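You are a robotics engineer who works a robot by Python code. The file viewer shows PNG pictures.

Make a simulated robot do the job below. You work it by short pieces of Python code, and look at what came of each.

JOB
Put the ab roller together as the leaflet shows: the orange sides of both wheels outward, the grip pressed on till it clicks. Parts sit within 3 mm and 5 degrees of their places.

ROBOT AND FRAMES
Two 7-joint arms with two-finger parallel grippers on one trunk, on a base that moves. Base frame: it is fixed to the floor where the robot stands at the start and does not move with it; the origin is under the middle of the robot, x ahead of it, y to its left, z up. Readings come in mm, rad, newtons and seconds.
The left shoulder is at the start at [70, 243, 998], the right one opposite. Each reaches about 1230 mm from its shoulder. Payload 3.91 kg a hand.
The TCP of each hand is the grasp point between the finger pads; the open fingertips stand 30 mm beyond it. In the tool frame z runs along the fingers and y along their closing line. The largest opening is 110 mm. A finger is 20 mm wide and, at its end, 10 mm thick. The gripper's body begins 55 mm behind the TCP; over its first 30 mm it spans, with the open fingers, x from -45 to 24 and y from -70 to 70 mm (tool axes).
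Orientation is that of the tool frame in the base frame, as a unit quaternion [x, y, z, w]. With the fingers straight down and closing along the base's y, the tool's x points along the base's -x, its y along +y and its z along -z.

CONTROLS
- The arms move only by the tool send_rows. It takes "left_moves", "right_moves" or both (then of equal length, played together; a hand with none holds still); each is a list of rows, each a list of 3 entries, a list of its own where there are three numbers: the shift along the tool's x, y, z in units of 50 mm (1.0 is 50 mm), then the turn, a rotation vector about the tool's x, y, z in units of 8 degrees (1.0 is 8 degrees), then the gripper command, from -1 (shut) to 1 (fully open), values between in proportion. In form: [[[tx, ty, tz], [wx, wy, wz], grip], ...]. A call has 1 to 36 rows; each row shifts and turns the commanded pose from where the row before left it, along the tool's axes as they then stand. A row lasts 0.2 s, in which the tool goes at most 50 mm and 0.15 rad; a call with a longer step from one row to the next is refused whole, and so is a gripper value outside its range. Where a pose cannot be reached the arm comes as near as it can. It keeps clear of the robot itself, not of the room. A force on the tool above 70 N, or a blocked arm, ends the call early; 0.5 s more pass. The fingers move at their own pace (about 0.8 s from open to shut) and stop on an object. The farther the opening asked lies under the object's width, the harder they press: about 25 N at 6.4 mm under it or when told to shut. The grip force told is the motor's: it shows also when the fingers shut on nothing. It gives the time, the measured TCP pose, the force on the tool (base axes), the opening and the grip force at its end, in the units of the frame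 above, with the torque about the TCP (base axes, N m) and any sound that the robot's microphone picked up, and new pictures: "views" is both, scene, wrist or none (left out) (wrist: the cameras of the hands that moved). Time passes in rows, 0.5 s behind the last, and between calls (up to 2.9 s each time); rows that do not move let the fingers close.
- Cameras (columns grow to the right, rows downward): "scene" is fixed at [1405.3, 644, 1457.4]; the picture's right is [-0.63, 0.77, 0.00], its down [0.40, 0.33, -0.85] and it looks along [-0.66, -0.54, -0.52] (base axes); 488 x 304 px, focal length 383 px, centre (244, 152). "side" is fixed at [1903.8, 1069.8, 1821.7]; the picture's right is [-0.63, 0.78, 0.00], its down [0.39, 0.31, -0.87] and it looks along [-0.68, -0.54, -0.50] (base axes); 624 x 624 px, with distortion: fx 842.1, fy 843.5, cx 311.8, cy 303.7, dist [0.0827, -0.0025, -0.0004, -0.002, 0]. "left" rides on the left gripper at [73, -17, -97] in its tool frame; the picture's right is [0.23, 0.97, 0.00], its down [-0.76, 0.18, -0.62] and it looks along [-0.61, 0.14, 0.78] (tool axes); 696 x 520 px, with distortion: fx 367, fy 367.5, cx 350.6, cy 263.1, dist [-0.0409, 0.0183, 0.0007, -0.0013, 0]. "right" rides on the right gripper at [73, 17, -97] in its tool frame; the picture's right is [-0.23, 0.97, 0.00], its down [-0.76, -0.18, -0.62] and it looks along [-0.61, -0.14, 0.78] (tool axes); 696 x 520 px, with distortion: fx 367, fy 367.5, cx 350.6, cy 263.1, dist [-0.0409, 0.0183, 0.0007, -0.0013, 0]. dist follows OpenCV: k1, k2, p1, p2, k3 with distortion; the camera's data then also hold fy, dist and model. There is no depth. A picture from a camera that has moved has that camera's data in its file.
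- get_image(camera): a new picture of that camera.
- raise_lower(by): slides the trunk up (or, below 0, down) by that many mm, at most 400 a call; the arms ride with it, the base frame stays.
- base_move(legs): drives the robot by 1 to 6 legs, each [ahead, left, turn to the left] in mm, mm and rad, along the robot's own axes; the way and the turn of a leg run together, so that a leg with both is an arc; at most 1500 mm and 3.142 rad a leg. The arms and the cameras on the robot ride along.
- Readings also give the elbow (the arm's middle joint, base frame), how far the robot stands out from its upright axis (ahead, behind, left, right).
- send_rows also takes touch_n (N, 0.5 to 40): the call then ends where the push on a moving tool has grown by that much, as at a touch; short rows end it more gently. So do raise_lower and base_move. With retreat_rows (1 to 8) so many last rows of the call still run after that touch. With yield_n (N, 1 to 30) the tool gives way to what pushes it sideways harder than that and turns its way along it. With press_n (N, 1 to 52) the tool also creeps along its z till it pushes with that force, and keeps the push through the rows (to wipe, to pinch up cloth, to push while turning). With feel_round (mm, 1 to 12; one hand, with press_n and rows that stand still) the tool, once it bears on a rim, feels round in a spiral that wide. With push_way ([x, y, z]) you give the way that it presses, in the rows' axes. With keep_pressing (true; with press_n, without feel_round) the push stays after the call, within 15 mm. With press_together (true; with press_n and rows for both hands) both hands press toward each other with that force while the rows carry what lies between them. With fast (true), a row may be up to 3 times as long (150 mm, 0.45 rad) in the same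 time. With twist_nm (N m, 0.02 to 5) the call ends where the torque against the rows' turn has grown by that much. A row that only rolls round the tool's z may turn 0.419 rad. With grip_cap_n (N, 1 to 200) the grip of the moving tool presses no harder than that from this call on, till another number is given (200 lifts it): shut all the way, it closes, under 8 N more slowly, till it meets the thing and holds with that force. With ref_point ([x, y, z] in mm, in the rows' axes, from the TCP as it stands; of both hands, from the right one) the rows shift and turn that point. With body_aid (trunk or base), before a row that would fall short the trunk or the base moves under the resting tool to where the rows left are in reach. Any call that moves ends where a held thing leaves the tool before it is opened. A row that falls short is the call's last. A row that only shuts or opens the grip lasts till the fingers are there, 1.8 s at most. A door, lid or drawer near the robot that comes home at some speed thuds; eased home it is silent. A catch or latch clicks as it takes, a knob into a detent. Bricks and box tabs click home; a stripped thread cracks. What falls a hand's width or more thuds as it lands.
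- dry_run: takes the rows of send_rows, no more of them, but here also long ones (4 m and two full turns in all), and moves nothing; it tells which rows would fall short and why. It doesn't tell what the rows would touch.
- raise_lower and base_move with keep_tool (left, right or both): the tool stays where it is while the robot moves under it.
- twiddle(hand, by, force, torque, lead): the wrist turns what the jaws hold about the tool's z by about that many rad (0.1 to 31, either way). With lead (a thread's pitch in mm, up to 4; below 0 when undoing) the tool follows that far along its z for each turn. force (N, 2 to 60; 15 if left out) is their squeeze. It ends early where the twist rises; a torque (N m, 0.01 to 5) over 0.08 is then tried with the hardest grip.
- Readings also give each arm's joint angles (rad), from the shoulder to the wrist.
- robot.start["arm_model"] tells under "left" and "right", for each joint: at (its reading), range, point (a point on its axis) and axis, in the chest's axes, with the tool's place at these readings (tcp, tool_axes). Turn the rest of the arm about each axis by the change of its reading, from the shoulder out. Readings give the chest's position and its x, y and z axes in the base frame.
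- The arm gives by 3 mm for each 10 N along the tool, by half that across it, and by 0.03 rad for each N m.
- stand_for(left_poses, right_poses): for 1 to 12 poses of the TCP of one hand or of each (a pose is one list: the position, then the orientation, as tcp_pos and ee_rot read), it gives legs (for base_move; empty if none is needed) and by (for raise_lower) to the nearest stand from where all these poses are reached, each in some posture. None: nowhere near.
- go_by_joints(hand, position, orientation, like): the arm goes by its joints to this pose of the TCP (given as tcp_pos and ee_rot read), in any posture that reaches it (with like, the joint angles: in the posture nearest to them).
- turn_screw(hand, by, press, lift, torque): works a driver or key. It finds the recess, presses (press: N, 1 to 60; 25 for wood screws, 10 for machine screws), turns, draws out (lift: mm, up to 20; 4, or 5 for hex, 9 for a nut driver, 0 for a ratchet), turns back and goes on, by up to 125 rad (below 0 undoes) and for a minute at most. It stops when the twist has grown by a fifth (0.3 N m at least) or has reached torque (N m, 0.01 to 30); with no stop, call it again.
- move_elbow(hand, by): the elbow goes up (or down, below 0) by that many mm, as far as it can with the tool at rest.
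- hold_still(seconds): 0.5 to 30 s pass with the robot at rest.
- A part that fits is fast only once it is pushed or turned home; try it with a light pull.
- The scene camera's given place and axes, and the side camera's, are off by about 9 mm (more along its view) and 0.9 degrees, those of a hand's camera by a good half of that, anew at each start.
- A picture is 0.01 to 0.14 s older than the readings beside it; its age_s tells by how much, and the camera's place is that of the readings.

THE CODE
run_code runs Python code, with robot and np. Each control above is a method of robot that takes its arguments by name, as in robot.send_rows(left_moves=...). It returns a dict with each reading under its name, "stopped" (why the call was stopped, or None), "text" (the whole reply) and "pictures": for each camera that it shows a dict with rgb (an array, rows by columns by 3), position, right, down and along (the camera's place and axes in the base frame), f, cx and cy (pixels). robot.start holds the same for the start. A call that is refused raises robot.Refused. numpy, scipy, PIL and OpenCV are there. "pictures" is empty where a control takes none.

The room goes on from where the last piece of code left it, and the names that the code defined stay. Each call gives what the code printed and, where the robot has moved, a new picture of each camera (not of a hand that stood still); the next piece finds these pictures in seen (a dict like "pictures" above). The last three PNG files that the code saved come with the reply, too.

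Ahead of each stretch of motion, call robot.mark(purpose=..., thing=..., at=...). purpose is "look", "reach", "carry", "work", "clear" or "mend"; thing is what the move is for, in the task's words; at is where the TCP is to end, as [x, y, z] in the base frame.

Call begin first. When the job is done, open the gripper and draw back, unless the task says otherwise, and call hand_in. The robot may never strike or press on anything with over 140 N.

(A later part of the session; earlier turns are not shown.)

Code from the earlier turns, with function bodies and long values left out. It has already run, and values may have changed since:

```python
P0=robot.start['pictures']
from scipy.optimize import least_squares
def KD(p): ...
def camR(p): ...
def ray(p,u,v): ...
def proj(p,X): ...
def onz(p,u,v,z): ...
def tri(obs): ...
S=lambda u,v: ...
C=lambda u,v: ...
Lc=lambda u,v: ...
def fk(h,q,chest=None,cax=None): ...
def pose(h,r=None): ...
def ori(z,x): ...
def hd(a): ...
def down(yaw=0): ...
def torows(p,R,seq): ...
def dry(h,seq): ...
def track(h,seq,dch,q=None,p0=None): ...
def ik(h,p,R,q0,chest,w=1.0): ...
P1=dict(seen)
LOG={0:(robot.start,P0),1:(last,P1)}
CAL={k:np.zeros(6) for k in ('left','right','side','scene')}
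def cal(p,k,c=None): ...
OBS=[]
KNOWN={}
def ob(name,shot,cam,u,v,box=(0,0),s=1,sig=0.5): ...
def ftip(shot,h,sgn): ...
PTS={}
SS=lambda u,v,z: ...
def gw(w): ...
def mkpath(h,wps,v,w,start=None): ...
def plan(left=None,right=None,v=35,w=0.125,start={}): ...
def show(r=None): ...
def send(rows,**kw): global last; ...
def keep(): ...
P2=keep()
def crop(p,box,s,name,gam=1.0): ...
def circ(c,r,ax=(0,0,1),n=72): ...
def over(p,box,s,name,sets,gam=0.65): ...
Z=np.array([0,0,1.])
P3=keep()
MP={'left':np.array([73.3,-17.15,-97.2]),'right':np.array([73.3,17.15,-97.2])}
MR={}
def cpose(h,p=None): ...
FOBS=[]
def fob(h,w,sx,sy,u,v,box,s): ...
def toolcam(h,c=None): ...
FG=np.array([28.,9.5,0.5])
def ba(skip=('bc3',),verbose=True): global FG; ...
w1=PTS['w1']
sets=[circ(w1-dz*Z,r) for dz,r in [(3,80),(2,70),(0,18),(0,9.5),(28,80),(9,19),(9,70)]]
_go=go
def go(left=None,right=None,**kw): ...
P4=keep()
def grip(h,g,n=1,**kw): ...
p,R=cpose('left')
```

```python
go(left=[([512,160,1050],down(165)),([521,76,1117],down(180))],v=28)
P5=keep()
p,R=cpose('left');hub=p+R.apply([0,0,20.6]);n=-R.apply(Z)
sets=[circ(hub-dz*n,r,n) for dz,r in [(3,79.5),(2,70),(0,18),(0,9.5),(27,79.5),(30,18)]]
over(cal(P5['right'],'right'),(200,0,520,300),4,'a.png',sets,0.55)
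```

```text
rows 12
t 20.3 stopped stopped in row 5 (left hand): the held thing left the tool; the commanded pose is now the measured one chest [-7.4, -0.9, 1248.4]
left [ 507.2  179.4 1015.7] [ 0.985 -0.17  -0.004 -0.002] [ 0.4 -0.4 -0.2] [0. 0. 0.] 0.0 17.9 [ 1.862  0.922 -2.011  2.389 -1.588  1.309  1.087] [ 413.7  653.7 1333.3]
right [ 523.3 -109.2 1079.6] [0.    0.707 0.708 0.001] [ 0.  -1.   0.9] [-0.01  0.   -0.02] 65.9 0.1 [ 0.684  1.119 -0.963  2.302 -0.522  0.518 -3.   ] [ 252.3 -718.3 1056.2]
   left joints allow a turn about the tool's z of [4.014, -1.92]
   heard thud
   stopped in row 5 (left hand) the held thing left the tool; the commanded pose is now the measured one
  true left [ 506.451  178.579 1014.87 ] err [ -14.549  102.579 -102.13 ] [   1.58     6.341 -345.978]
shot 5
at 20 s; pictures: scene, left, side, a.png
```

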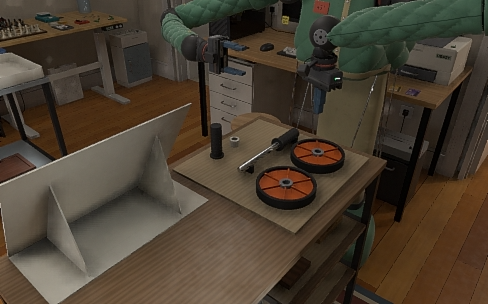

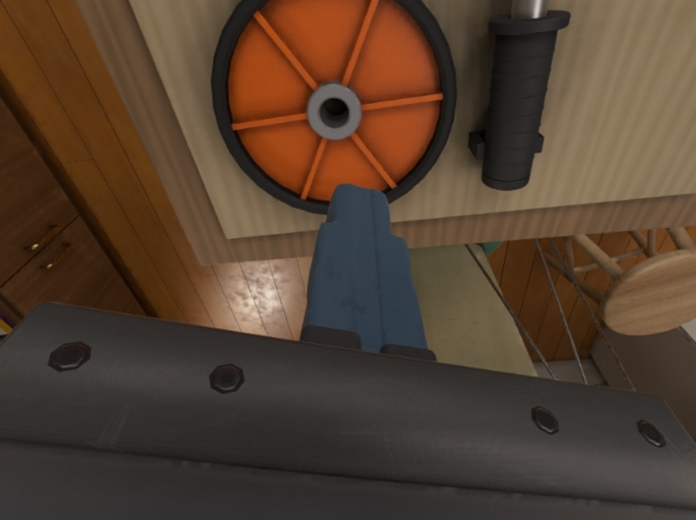

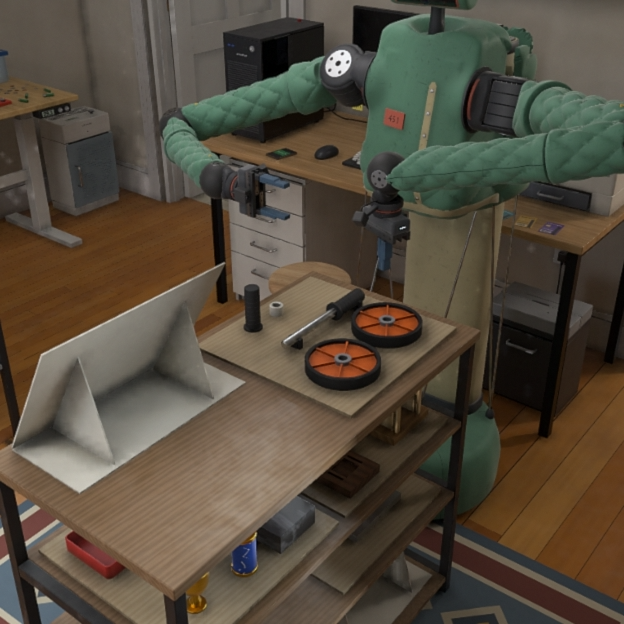

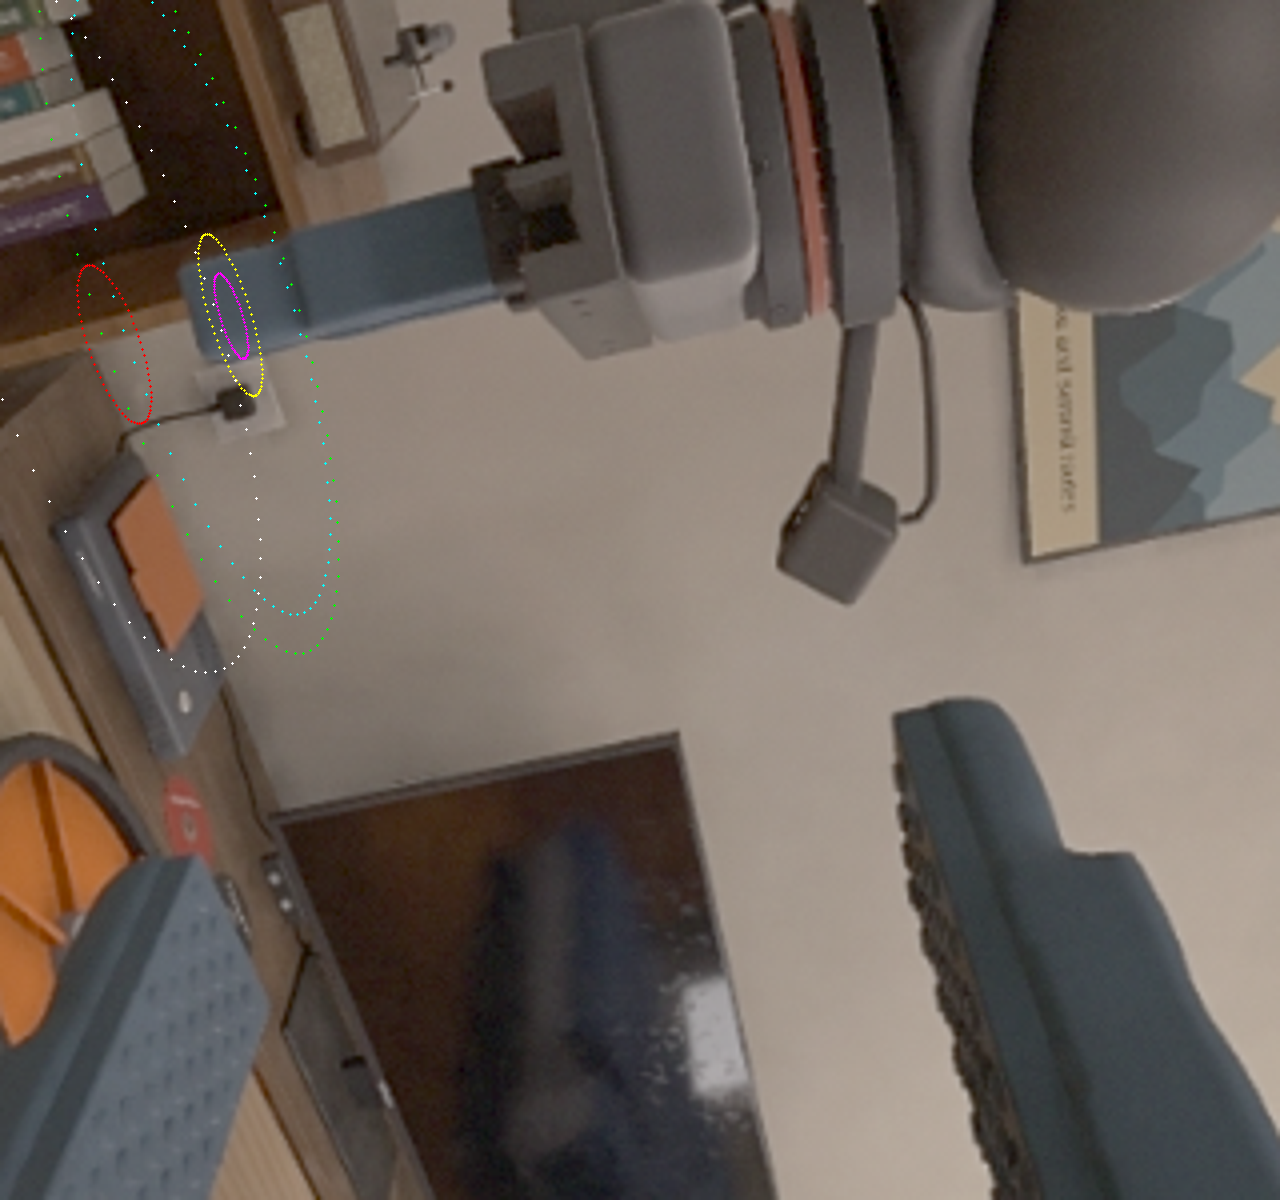

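```python
from scipy.ndimage import map_coordinates, gaussian_filter
pl=cal(P5['left'],'left');pr=cal(P5['right'],'right')
c=onz(pl,334,109.5,861.9);print(c)
sets=[circ(c-dz*Z,r) for dz,r in [(3,79.5),(2,70),(0,18),(0,9.5)]]
over(pl,(100,0,600,290),3,'a.png',sets+[[[x,y,826.5] for x in range(370,700,10) for y in (350,360)]])
over(pr,(0,0,280,320),4,'b.png',sets,0.55)
print(onz(pl,200,264,826.5),onz(cal(P2['left'],'left'),338,254,826.5),onz(cal(P2['left'],'left'),241,0,826.5),onz(cal(P0['left'],'left'),1035/4,900/4,826.5))
```

```text
[508.054 192.309 861.9  ]
[364.192 350.113 826.5  ] [363.323 352.343 826.5  ] [624.034 347.99  826.5  ] [845.355 355.716 826.5  ]
at 20 s; pictures: a.png, b.png
```

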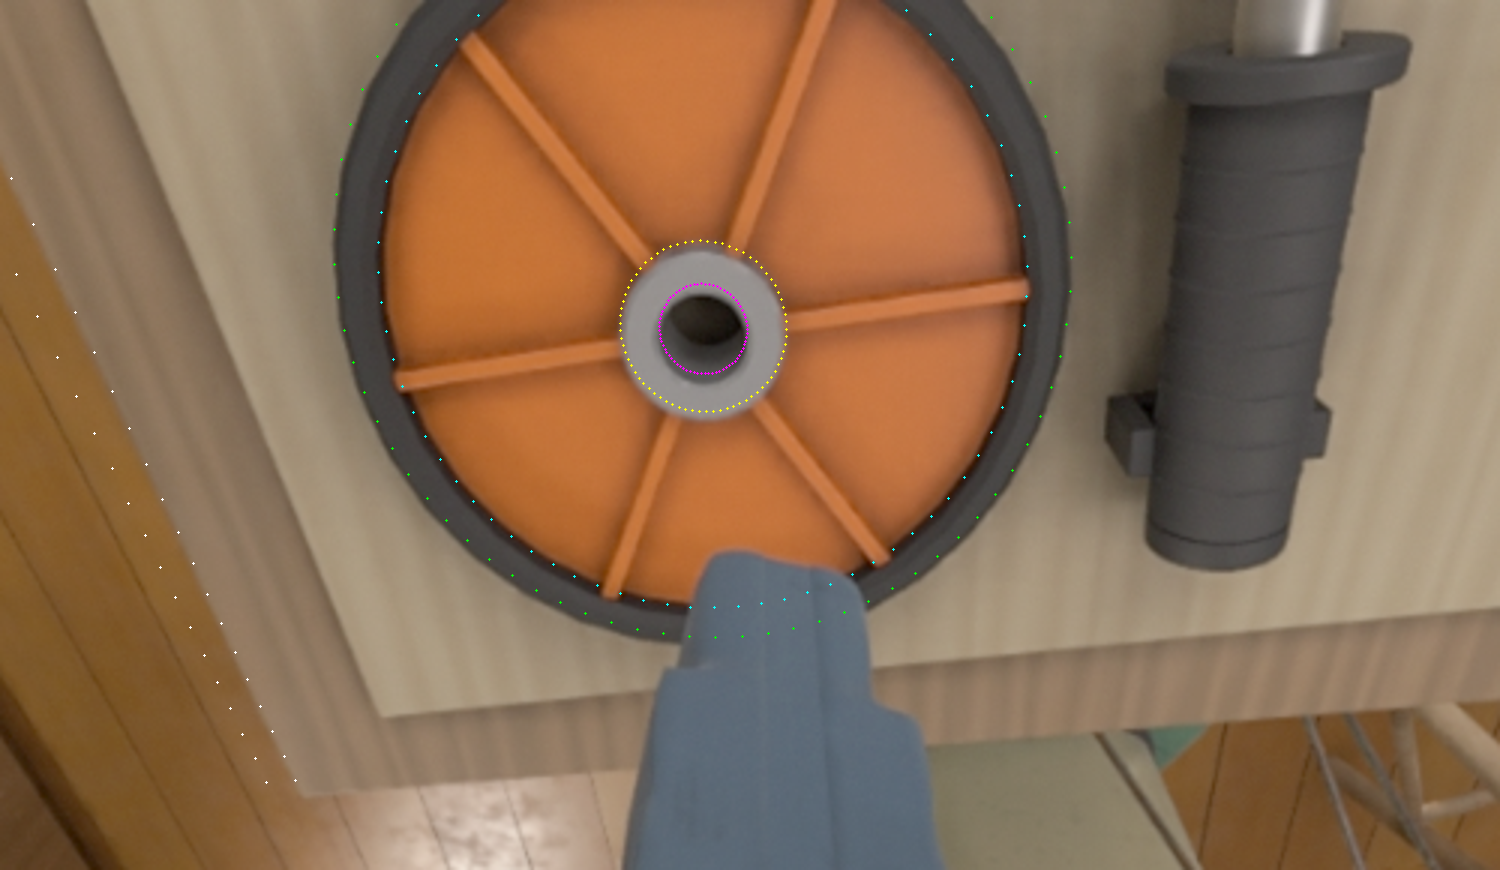

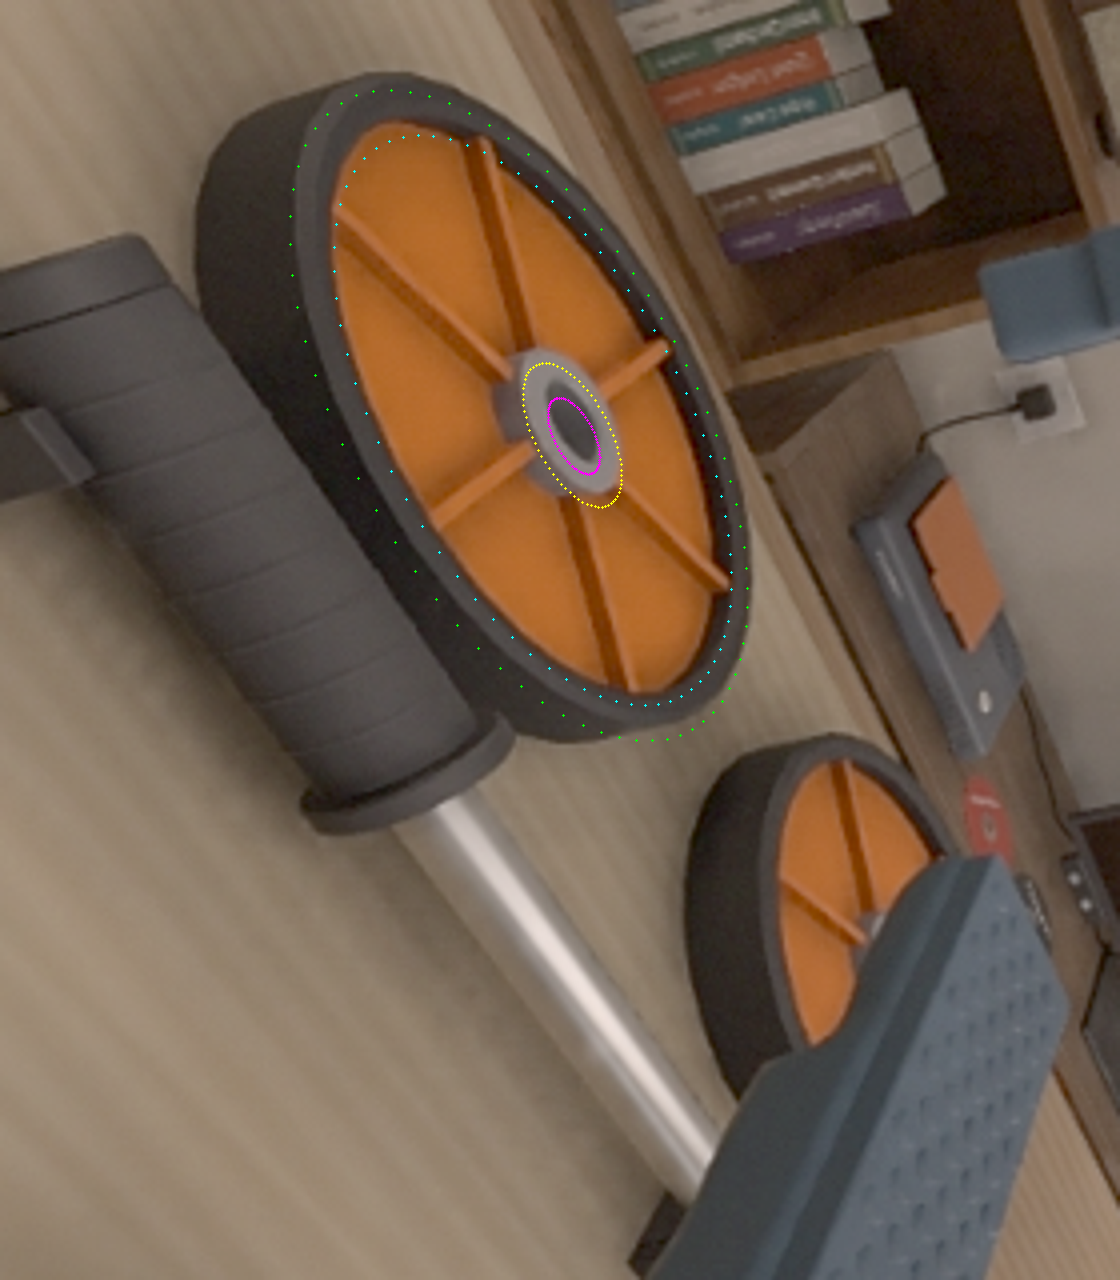

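```python
W1,e=tri([(pl,334.2,111.8),(pr,571/4-.5,423/4-.5)]);print(W1,e,cpose('right'),cpose('right',P3['right'])[0],cpose('right',P4['right'])[0])
def edge_refine(p,uv,nrm,rng=3,sig=0.7):
    img=np.sqrt(p['rgb']/255.);img=gaussian_filter(img,(sig,sig,0));t=np.arange(-rng,rng+.01,0.1);out=[];st=[]
    for q,n in zip(uv,nrm):
        xy=q+np.outer(t,n);prof=np.stack([map_coordinates(img[...,c],[xy[:,1],xy[:,0]],order=1,mode='nearest') for c in range(3)],1)
        g=np.linalg.norm(np.gradient(gaussian_filter(prof,(5,0),mode='nearest'),axis=0),axis=1);i=g.argmax();out.append(xy[i]);st.append(g[i]*10 if 2<i<len(t)-3 else 0)
    return np.array(out),np.array(st)
def sil(p,a,d,r,s0,s1,side,n=15):
    X=a+np.outer(np.linspace(s0,s1,n),d);v=p['position']-a;v=v-d*(v@d);L=np.linalg.norm(v);v/=L;w=np.cross(d,v);c=r/L
    return X+r*(c*v+side*np.sqrt(1-c*c)*w)
def sil_rays(p,a,d,r,s0,s1,side,rng=3,n=15,thr=0.02):
    uv=proj(p,sil(p,a,d,r,s0,s1,side,n));t=uv[-1]-uv[0];t/=np.linalg.norm(t)
    H,W=p['rgb'].shape[:2];uv=uv[(uv[:,0]>3)&(uv[:,0]<W-4)&(uv[:,1]>3)&(uv[:,1]<H-4)]
    if not len(uv): return []
    e,s=edge_refine(p,uv,[[-t[1],t[0]]]*len(uv),rng)
    return [ray(p,*x) for x in e[s>thr]]
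def ldist(o,dd,a,d):
    n=np.cross(dd,d);return abs((o-a)@n)/np.linalg.norm(n)
l2=cal(P2['left'],'left');r2=cal(P2['right'],'right');r3=cal(P3['right'],'right');l3=cal(P3['left'],'left');l1=cal(P1['left'],'left')
fl,e=tri([(pl,100+1288/3-.5,60/3-.5),(r3,516/5-.5,972/5-.5),(r2,310+849/4-.5,408/4-.5)]);print('flange',fl,e)
a=np.array([500,fl[1],fl[2]]);d=np.array([1.,0,0]);rg,rs=17,9
for it in range(3):
    G=[];Sh=[]
    for p in (l2,r2,pl):
        for s in (1,-1): G+=sil_rays(p,a,d,rg,-22,25,s,5-it)
    G+=sil_rays(r3,a,d,rg,-22,25,1,5-it)
    for p,s0,s1 in ((r2,60,160),(r3,60,160),(l1,150,180),(l1,208,222)):
        for s in (1,-1): Sh+=sil_rays(p,a,d,rs,s0,s1,s,2,thr=0.008)
    def f(x):
        a=np.array([500,x[0],x[1]]);d=np.array([1,x[2],x[3]]);d/=np.linalg.norm(d)
        return np.r_[[ldist(o,dd,a,d)-x[4] for o,dd in G],[ldist(o,dd,a,d)-x[5] for o,dd in Sh]]
    s=least_squares(f,[a[1],a[2],d[1],d[2],rg,rs],loss='cauchy',f_scale=0.4);x=s.x;print(x,np.median(abs(s.fun)),len(G),len(Sh))
    a=np.array([500,x[0],x[1]]);d=np.array([1,x[2],x[3]]);d/=np.linalg.norm(d);rg,rs=x[4:]
AXa,AXd=a,d
sets=[circ(a+d*s,r,d) for s,r in [(-62,rg),(38,22),(43,22),(228,rs)]]
over(r3,(0,40,220,330),4,'a.png',sets+[sil(r3,a,d,rs,45,228,k) for k in (1,-1)],0.55)
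over(pl,(440,0,600,210),5,'b.png',sets)
over(cal(P0['left'],'left'),(0,30,80,130),8,'c.png',sets)
```

```text
[505.73  192.673 862.196] [1.0, 1.0] (array([ 520.986, -109.019, 1081.355]), Rotation.from_matrix(array([[-1.   , -0.002, -0.001],
                            [-0.001, -0.002,  1.   ],
                            [-0.002,  1.   ,  0.002]]))) [ 521.364 -110.793 1081.324] [ 521.376 -110.905 1081.509]
flange [546.249  74.2   858.96 ] [0.6, 1.1, 1.2]
[ 74.351 858.487   0.003  -0.005  16.938   8.239] 0.28246195481822767 102 117
[ 74.285 858.498   0.003  -0.016  16.914   7.708] 0.3297503772805648 101 117
[ 74.264 858.529  -0.     -0.016  16.904   6.763] 0.3317878591786494 96 117
at 20 s; pictures: a.png, b.png, c.png
```

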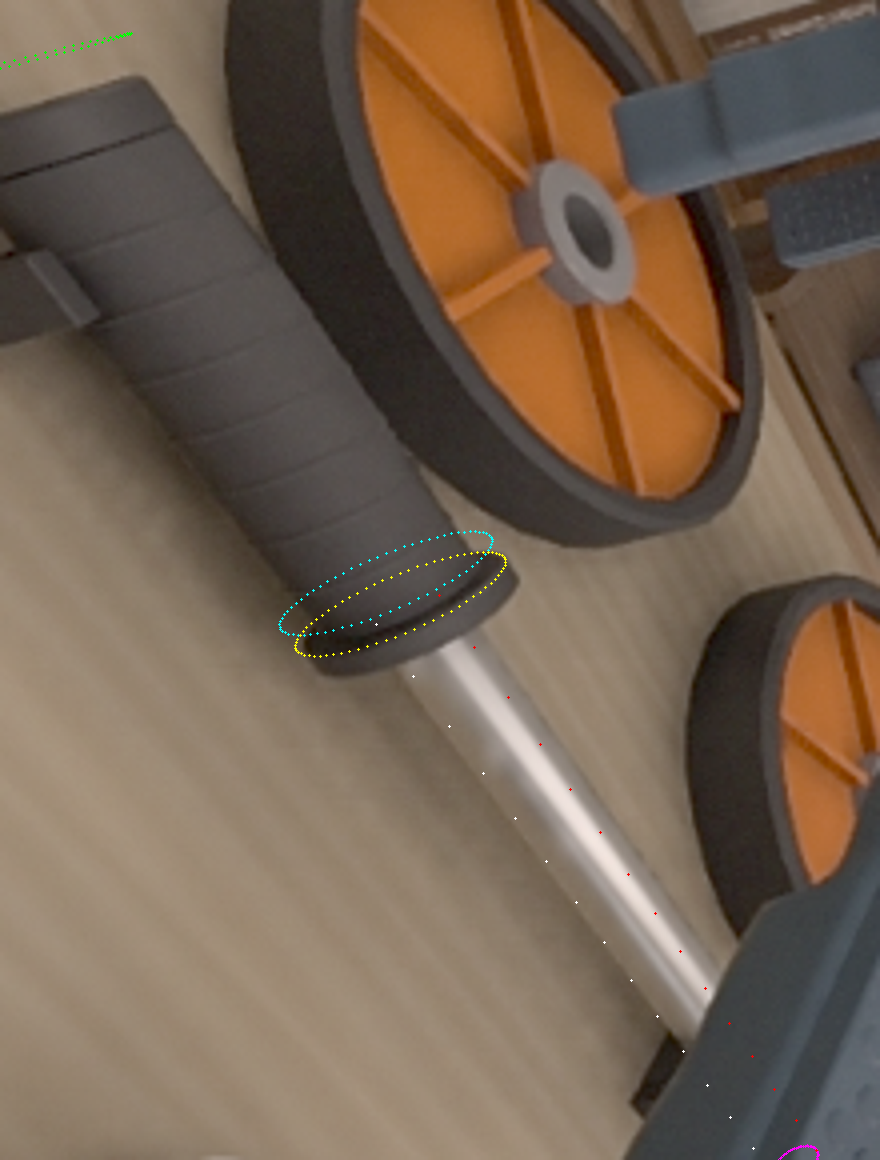

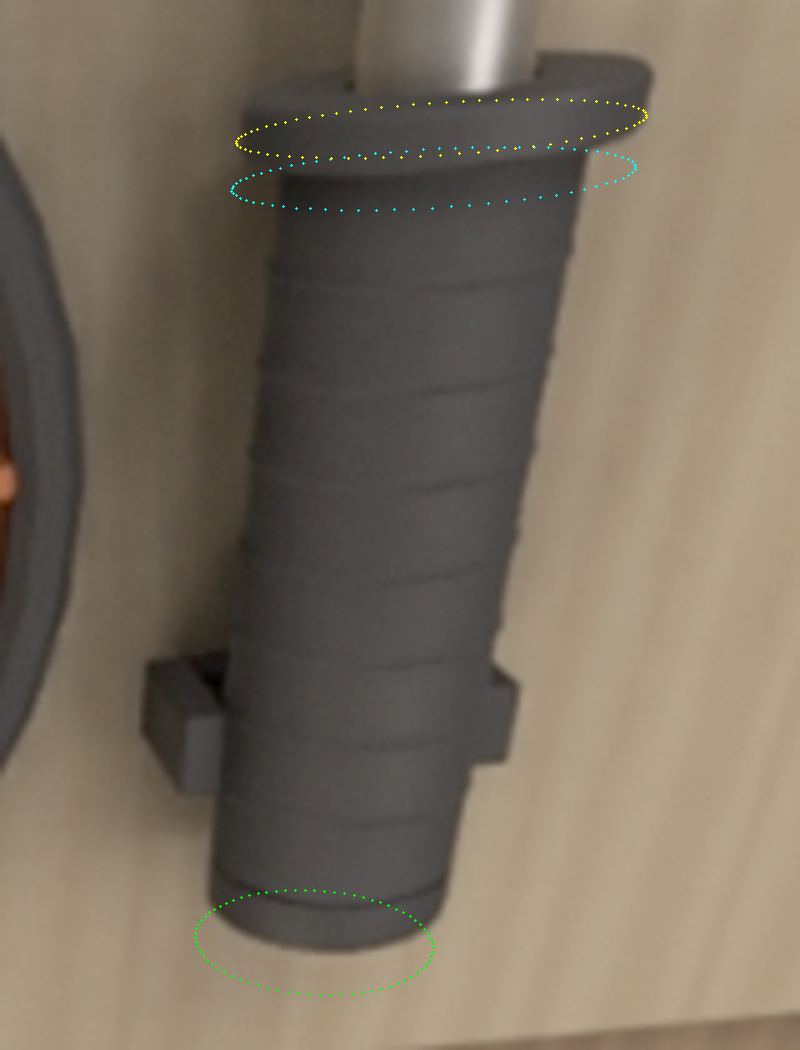

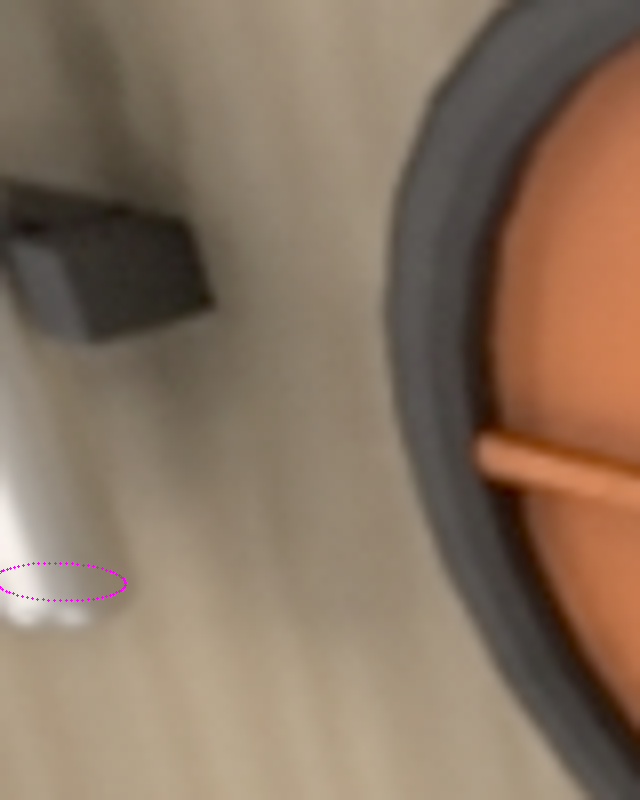

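```python
robot.mark(purpose='mend',thing='first wheel',at=[506,192.5,883])
RM=ori([0,.64,-.77],[0.35,.7,.6])
go(left=[([506.2,186,955],down(155),gw(56),4),([506.1,192.5,905],down(151),gw(56),3),([506.1,192.5,883],down(151),gw(56),4)],right=[([515,-70,1040],RM,gw(66))],w=0.135)
P6=keep()
crop(P6['left'],(200,130,520,360),3,'a.png',0.75)
```

```text
rows 19
t 25.1 stopped None chest [-8.5, -0.3, 1248.2]
left [506.7 194.2 883.9] [ 0.968 -0.249 -0.002 -0.001] [-0.6  0.8 -0.1] [-0.02  0.01  0.01] 56.3 0.0 [ 1.681  0.902 -2.129  2.332 -1.852  1.189  0.962] [ 430.   649.3 1268.9]
right [ 515.2  -70.1 1040.7] [ 0.775  0.533  0.193 -0.279] [-0.6  0.1 -0.7] [0.02 0.   0.02] 65.9 0.2 [ 1.353  0.99  -1.485  2.375 -1.564  0.915  0.12 ] [ 390.1 -672.7 1182. ]
   left joints allow a turn about the tool's z of [4.014, -2.094]
   right joints allow a turn about the tool's z of [2.793, -3.142]
  true left [506.534 193.442 883.75 ] err [0.434 0.942 0.75 ] [3.49  1.07  1.848]
  true right [ 513.663  -70.342 1040.875] err [-1.337 -0.342  0.875] [-2.724  1.792 -1.381]
shot 6
at 25 s; pictures: scene, right, left, side, a.png
```

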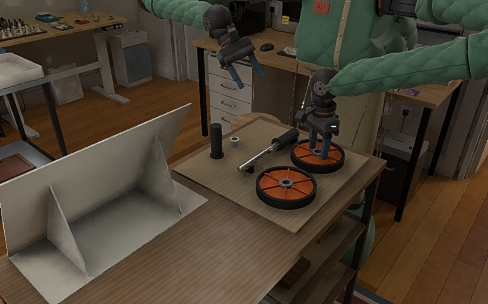

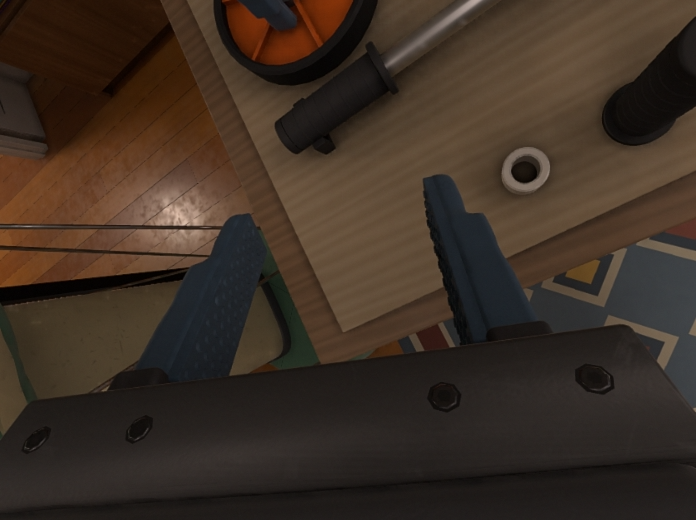

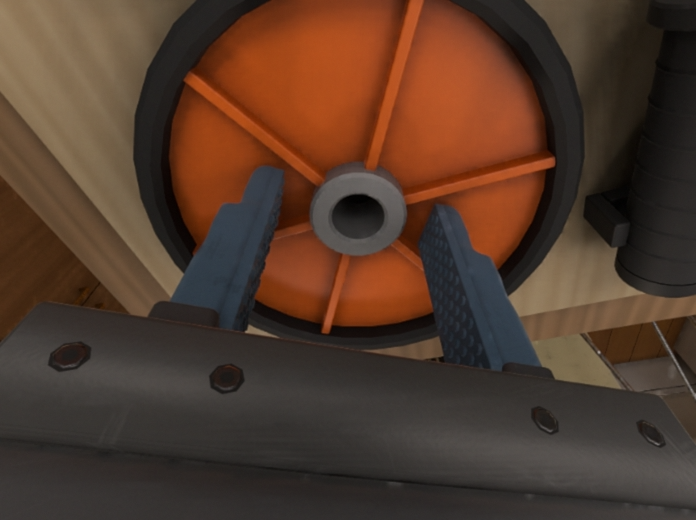

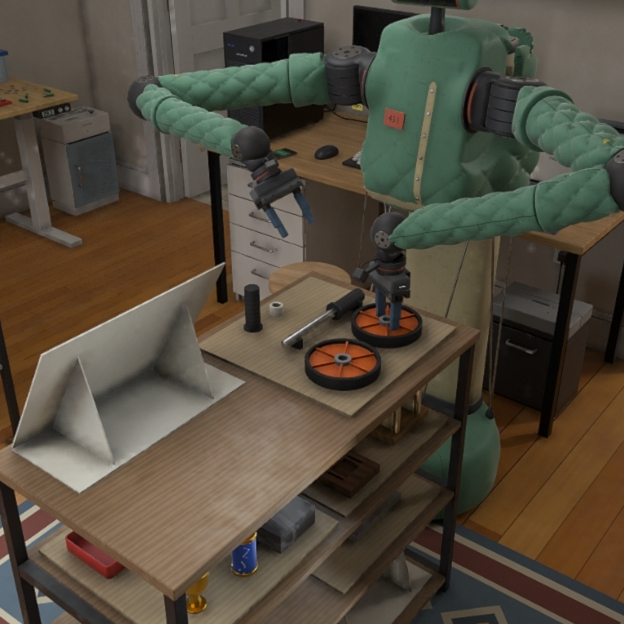

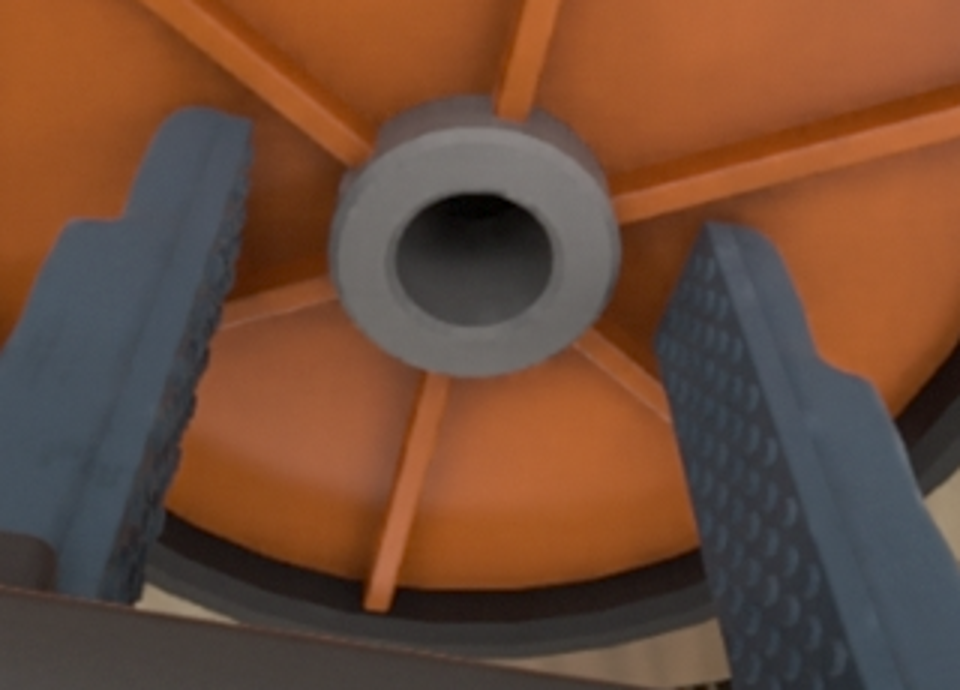

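```python
grip('left',-1)
robot.mark(purpose='carry',thing='first wheel',at=[506,301,884])
go(left=[([506,301,884.3],down(151),-1,9)],right=[([505.5,74.3,945],down(180),gw(66))])
P7=keep()
crop(P6['right'],(260,0,696,370),3,'a.png',0.55)
```

```text
t 26.7 stopped None chest [-8.4, -0.2, 1248.2]
left [506.5 194.3 883.6] [ 0.969 -0.248  0.    -0.001] [ 0.4 -0.8 -0.5] [ 0.03 -0.01  0.01] 35.7 25.3 [ 1.679  0.904 -2.129  2.334 -1.857  1.189  0.963] [ 429.5  647.8 1269.3]
right [ 515.3  -70.  1040.7] [ 0.775  0.533  0.193 -0.279] [-0.2  0.7 -0.2] [-0.04  0.01  0.  ] 65.9 0.0 [ 1.353  0.99  -1.485  2.375 -1.564  0.915  0.12 ] [ 390.1 -672.7 1182. ]
   left_mean force [-0.21, -0.11, 0.14]
   right_mean force [-0.03, -0.02, -0.15]
   left joints allow a turn about the tool's z of [4.014, -2.094]
rows 14
t 30.7 stopped None chest [-7.2, 3.5, 1247.9]
left [508.1 300.9 885.7] [ 0.967 -0.253  0.001  0.   ] [-0.4 -0.7 -0.3] [ 0.01  0.01 -0.02] 35.7 25.0 [ 1.686  1.148 -2.129  2.33  -1.857  1.216  0.709] [ 321.2  724.5 1256. ]
right [508.8  74.5 943.7] [ 1.     0.     0.001 -0.001] [ 0.  -0.7 -0.1] [-0.02  0.02  0.  ] 65.9 0.1 [ 1.382  0.412 -1.639  2.159 -1.789  1.545  1.756] [ 571.  -423.9 1151.2]
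   left joints allow a turn about the tool's z of [3.665, -2.269]
   right joints allow a turn about the tool's z of [1.396, -4.712]
  true left [507.449 299.237 884.513] err [ 1.449 -1.763  0.213] [-0.215 -3.918 -4.444]
  true right [508.316  74.124 943.383] err [ 2.816 -0.176 -1.617] [ 0.499 -0.344  1.023]
shot 7
at 31 s; pictures: scene, right, left, side, a.png
```

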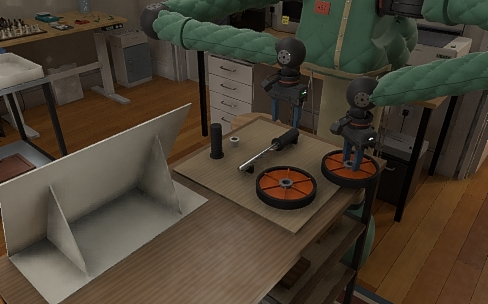

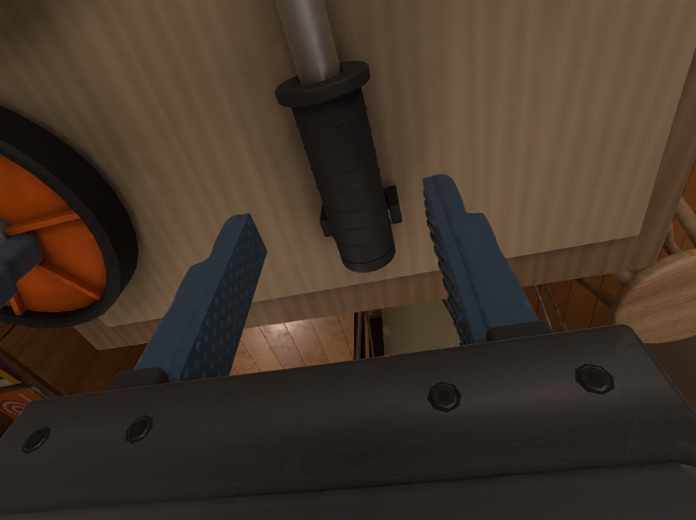

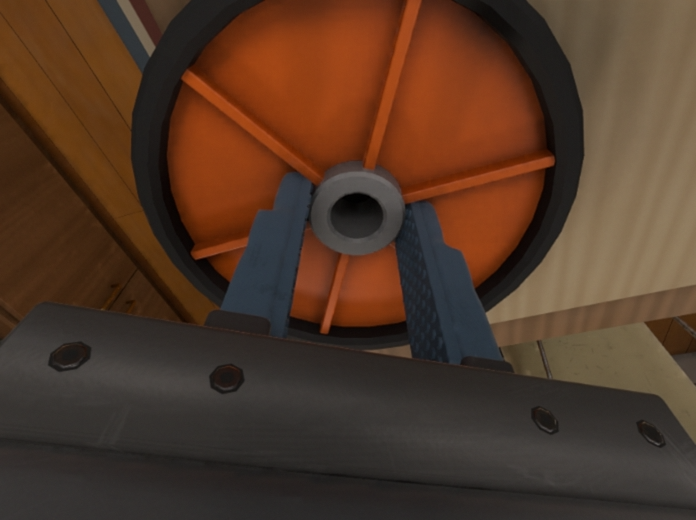

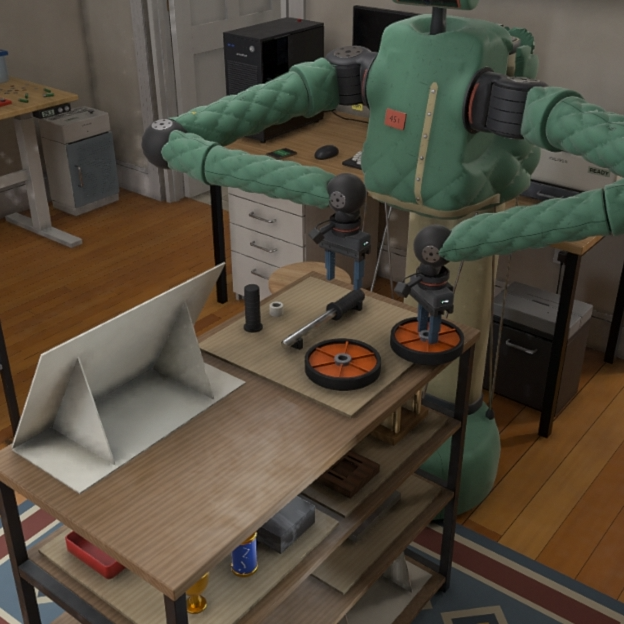

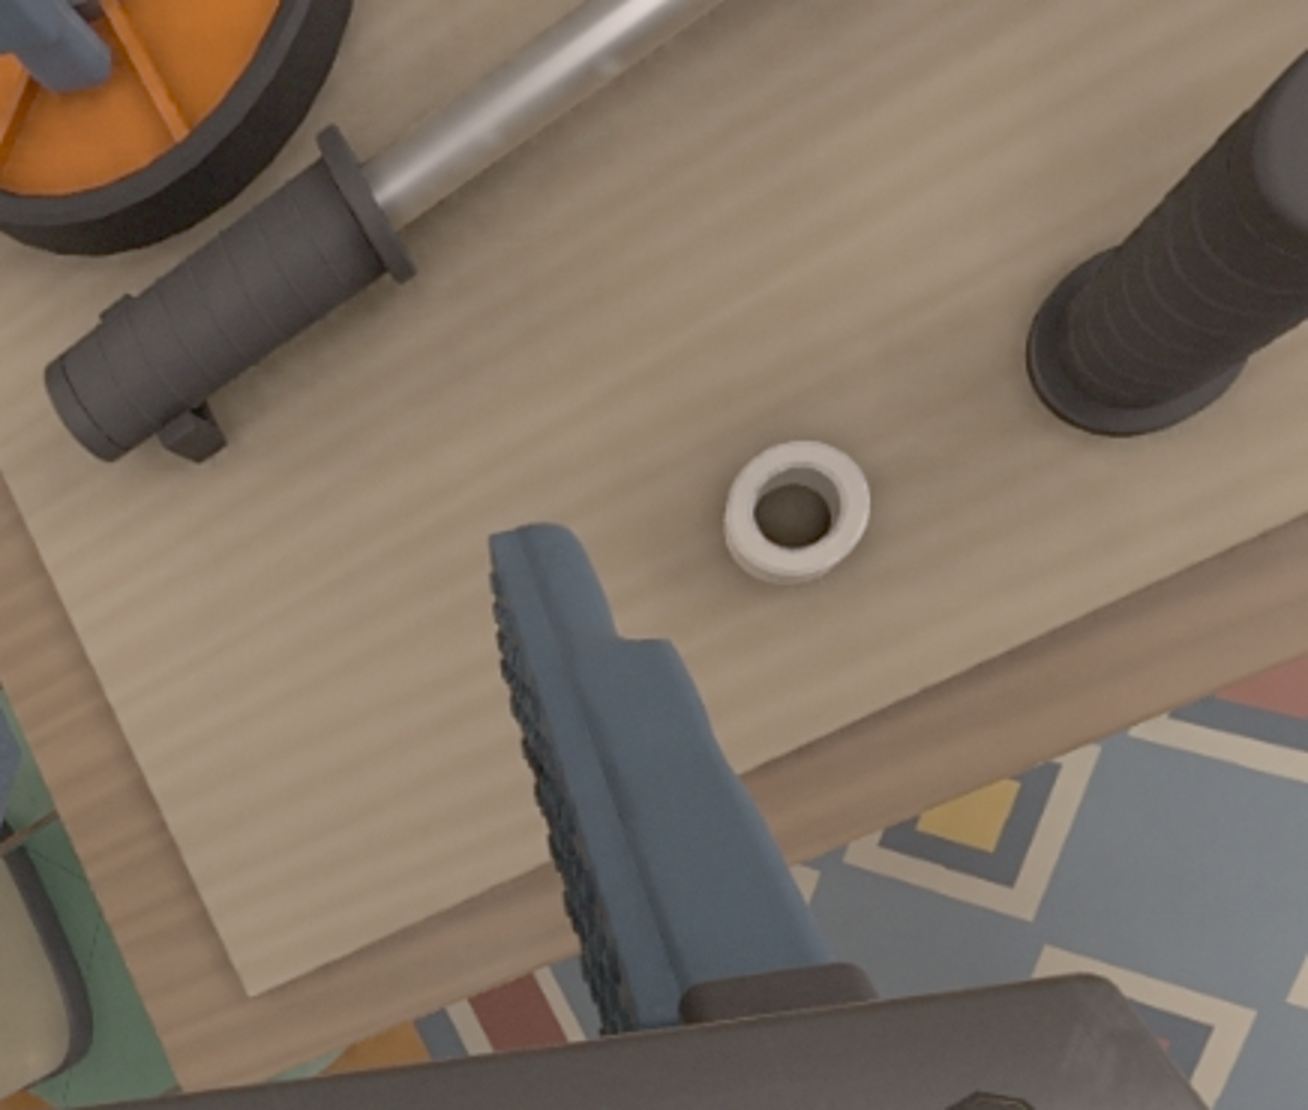

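```python
ob('sp',6,'right',798,508,(260,0),3);ob('bc3',6,'right',250,995,(260,0),3);ob('bc2',5,'left',384,716,(100,0),3)
ob('bc3',7,'right',640,235,sig=0.8)
ba(skip=())
def cc(k,h): return cal(LOG[k][1][h],h)
a=np.array([500,74.3,858.5]);d=np.array([1.,0,0]);rg=17
for it in range(2):
    G=[]
    for p in (cc(2,'left'),cc(2,'right'),cc(5,'left'),cc(6,'right'),cc(7,'right')):
        for s in (1,-1): G+=sil_rays(p,a,d,rg,-15,25,s,3,20)+sil_rays(p,a,d,rg,-53,-45,s,3,5)
    def f(x):
        a=np.array([500,x[0],x[1]]);d=np.array([1,x[2],x[3]]);d/=np.linalg.norm(d)
        return np.array([ldist(o,dd,a,d)-x[4] for o,dd in G])
    s=least_squares(f,[a[1],a[2],d[1],d[2],rg],loss='cauchy',f_scale=0.4);x=s.x;print(x,np.median(abs(s.fun)),len(G))
    a=np.array([500,x[0],x[1]]);d=np.array([1,x[2],x[3]]);d/=np.linalg.norm(d);rg=x[4]
d0=np.array([1,0.005,0])
def axsets(p,a,d): return [circ(a+d*s,r,d) for s,r in [(-56.5,17),(42,22),(47.5,22),(233,9)]]+[np.r_[sil(p,a,d,9,48,233,k,30),sil(p,a,d,17,-56,42,k)] for k in (1,-1)]
p=cc(7,'right');over(p,(220,0,460,290),4,'a.png',axsets(p,a,d0),0.5)
p=cc(1,'left');over(p,(80,0,160,80),10,'b.png',axsets(p,a,d0))
p=cc(1,'side');over(p,(270,280,380,360),10,'c.png',axsets(p,a,d0))
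```

```text
finger [27.524  9.316  0.458]
left [-1.562  0.891  3.478] [-7.279 -1.552 -8.604] sd [0.253 0.524 0.618] [1.603 1.419 1.625]
right [ 5.705 -1.731  2.629] [-4.406 -7.473 -9.614] sd [0.302 0.596 0.577] [1.897 1.563 1.39 ]
side [6.943 4.021 4.146] [10.987  7.842  5.863] sd [3.425 3.287 2.13 ] [1.812 1.898 1.216]
scene [4.115 0.212 6.706] [ 0.256 -2.176 -5.669] sd [3.461 3.444 2.856] [3.153 3.167 2.864]
bc1 [812.6 315.4 832.2] [0.7 0.7 0.9]
bc2 [395.8 309.7 833.1] [0.8 0.6 1.1]
bc3 [ 402.3 -105.7  833.6] [1.  0.7 1.3]
bc4 [ 819.  -101.3  833.8] [1.2 0.9 1.4]
griptop [684.2 -50.8 938.6] [0.8 0.6 1. ]
sp [601.4 -51.9 859. ] [0.5 0.5 0.9]
st [848.8  73.6 827.3] [0.8 0.8 0.9]
sttop [ 849.3   33.7 1090. ] [0.9 1.  1. ]
w1 [502.4 206.3 863.2] [0.4 0.3 0.7]
w2 [695.9 209.  863.5] [0.6 0.6 0.8]
0 left rms 0.24 [] [-0.019 -0.048 -0.107  0.    -0.    -0.   ]
1 left rms 0.25 [] [-0.003  0.088  0.059 -0.001  0.     0.   ]
0 side rms 0.28 [] 0
0 scene rms 0.29 [] 0
1 side rms 0.39 [] 0
2 left rms 0.36 [('_a-150', array([ 0. , -1.2]))] [ 0.172 -0.198 -0.007  0.     0.    -0.   ]
2 right rms 0.38 [] [-0.315 -0.181  0.094  0.001 -0.002 -0.001]
2 side rms 0.49 [] 0
3 left rms 0.19 [] [-0.155  0.155 -0.107 -0.    -0.     0.   ]
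3 right rms 0.59 [('_a-90', array([-0.2,  1.3]))] [ 0.029 -0.075  0.124 -0.     0.001  0.   ]
4 left rms 0.28 [] [-0.074  0.286  0.082 -0.    -0.     0.   ]
6 right rms 0.35 [] [ 0.395  0.087 -0.097 -0.     0.001  0.   ]
5 left rms 0.2 [] [-0.105  0.029 -0.034 -0.    -0.    -0.   ]
7 right rms 0.58 [] [-0.063  0.145  0.061 -0.    -0.     0.   ]
left fingers [ 0.2 -0.  -0.7 -0.8  0.5  0.3  0.3 -0.2]
right fingers [-0.6 -0.1 -0.1  0.1  0.2  0.2  0.5 -0.2]
[ 74.393 859.446   0.012   0.003  16.773] 0.23424716376800703 237
[ 74.393 859.47    0.013   0.003  16.771] 0.23212401867293941 232
at 31 s; pictures: a.png, b.png, c.png
```

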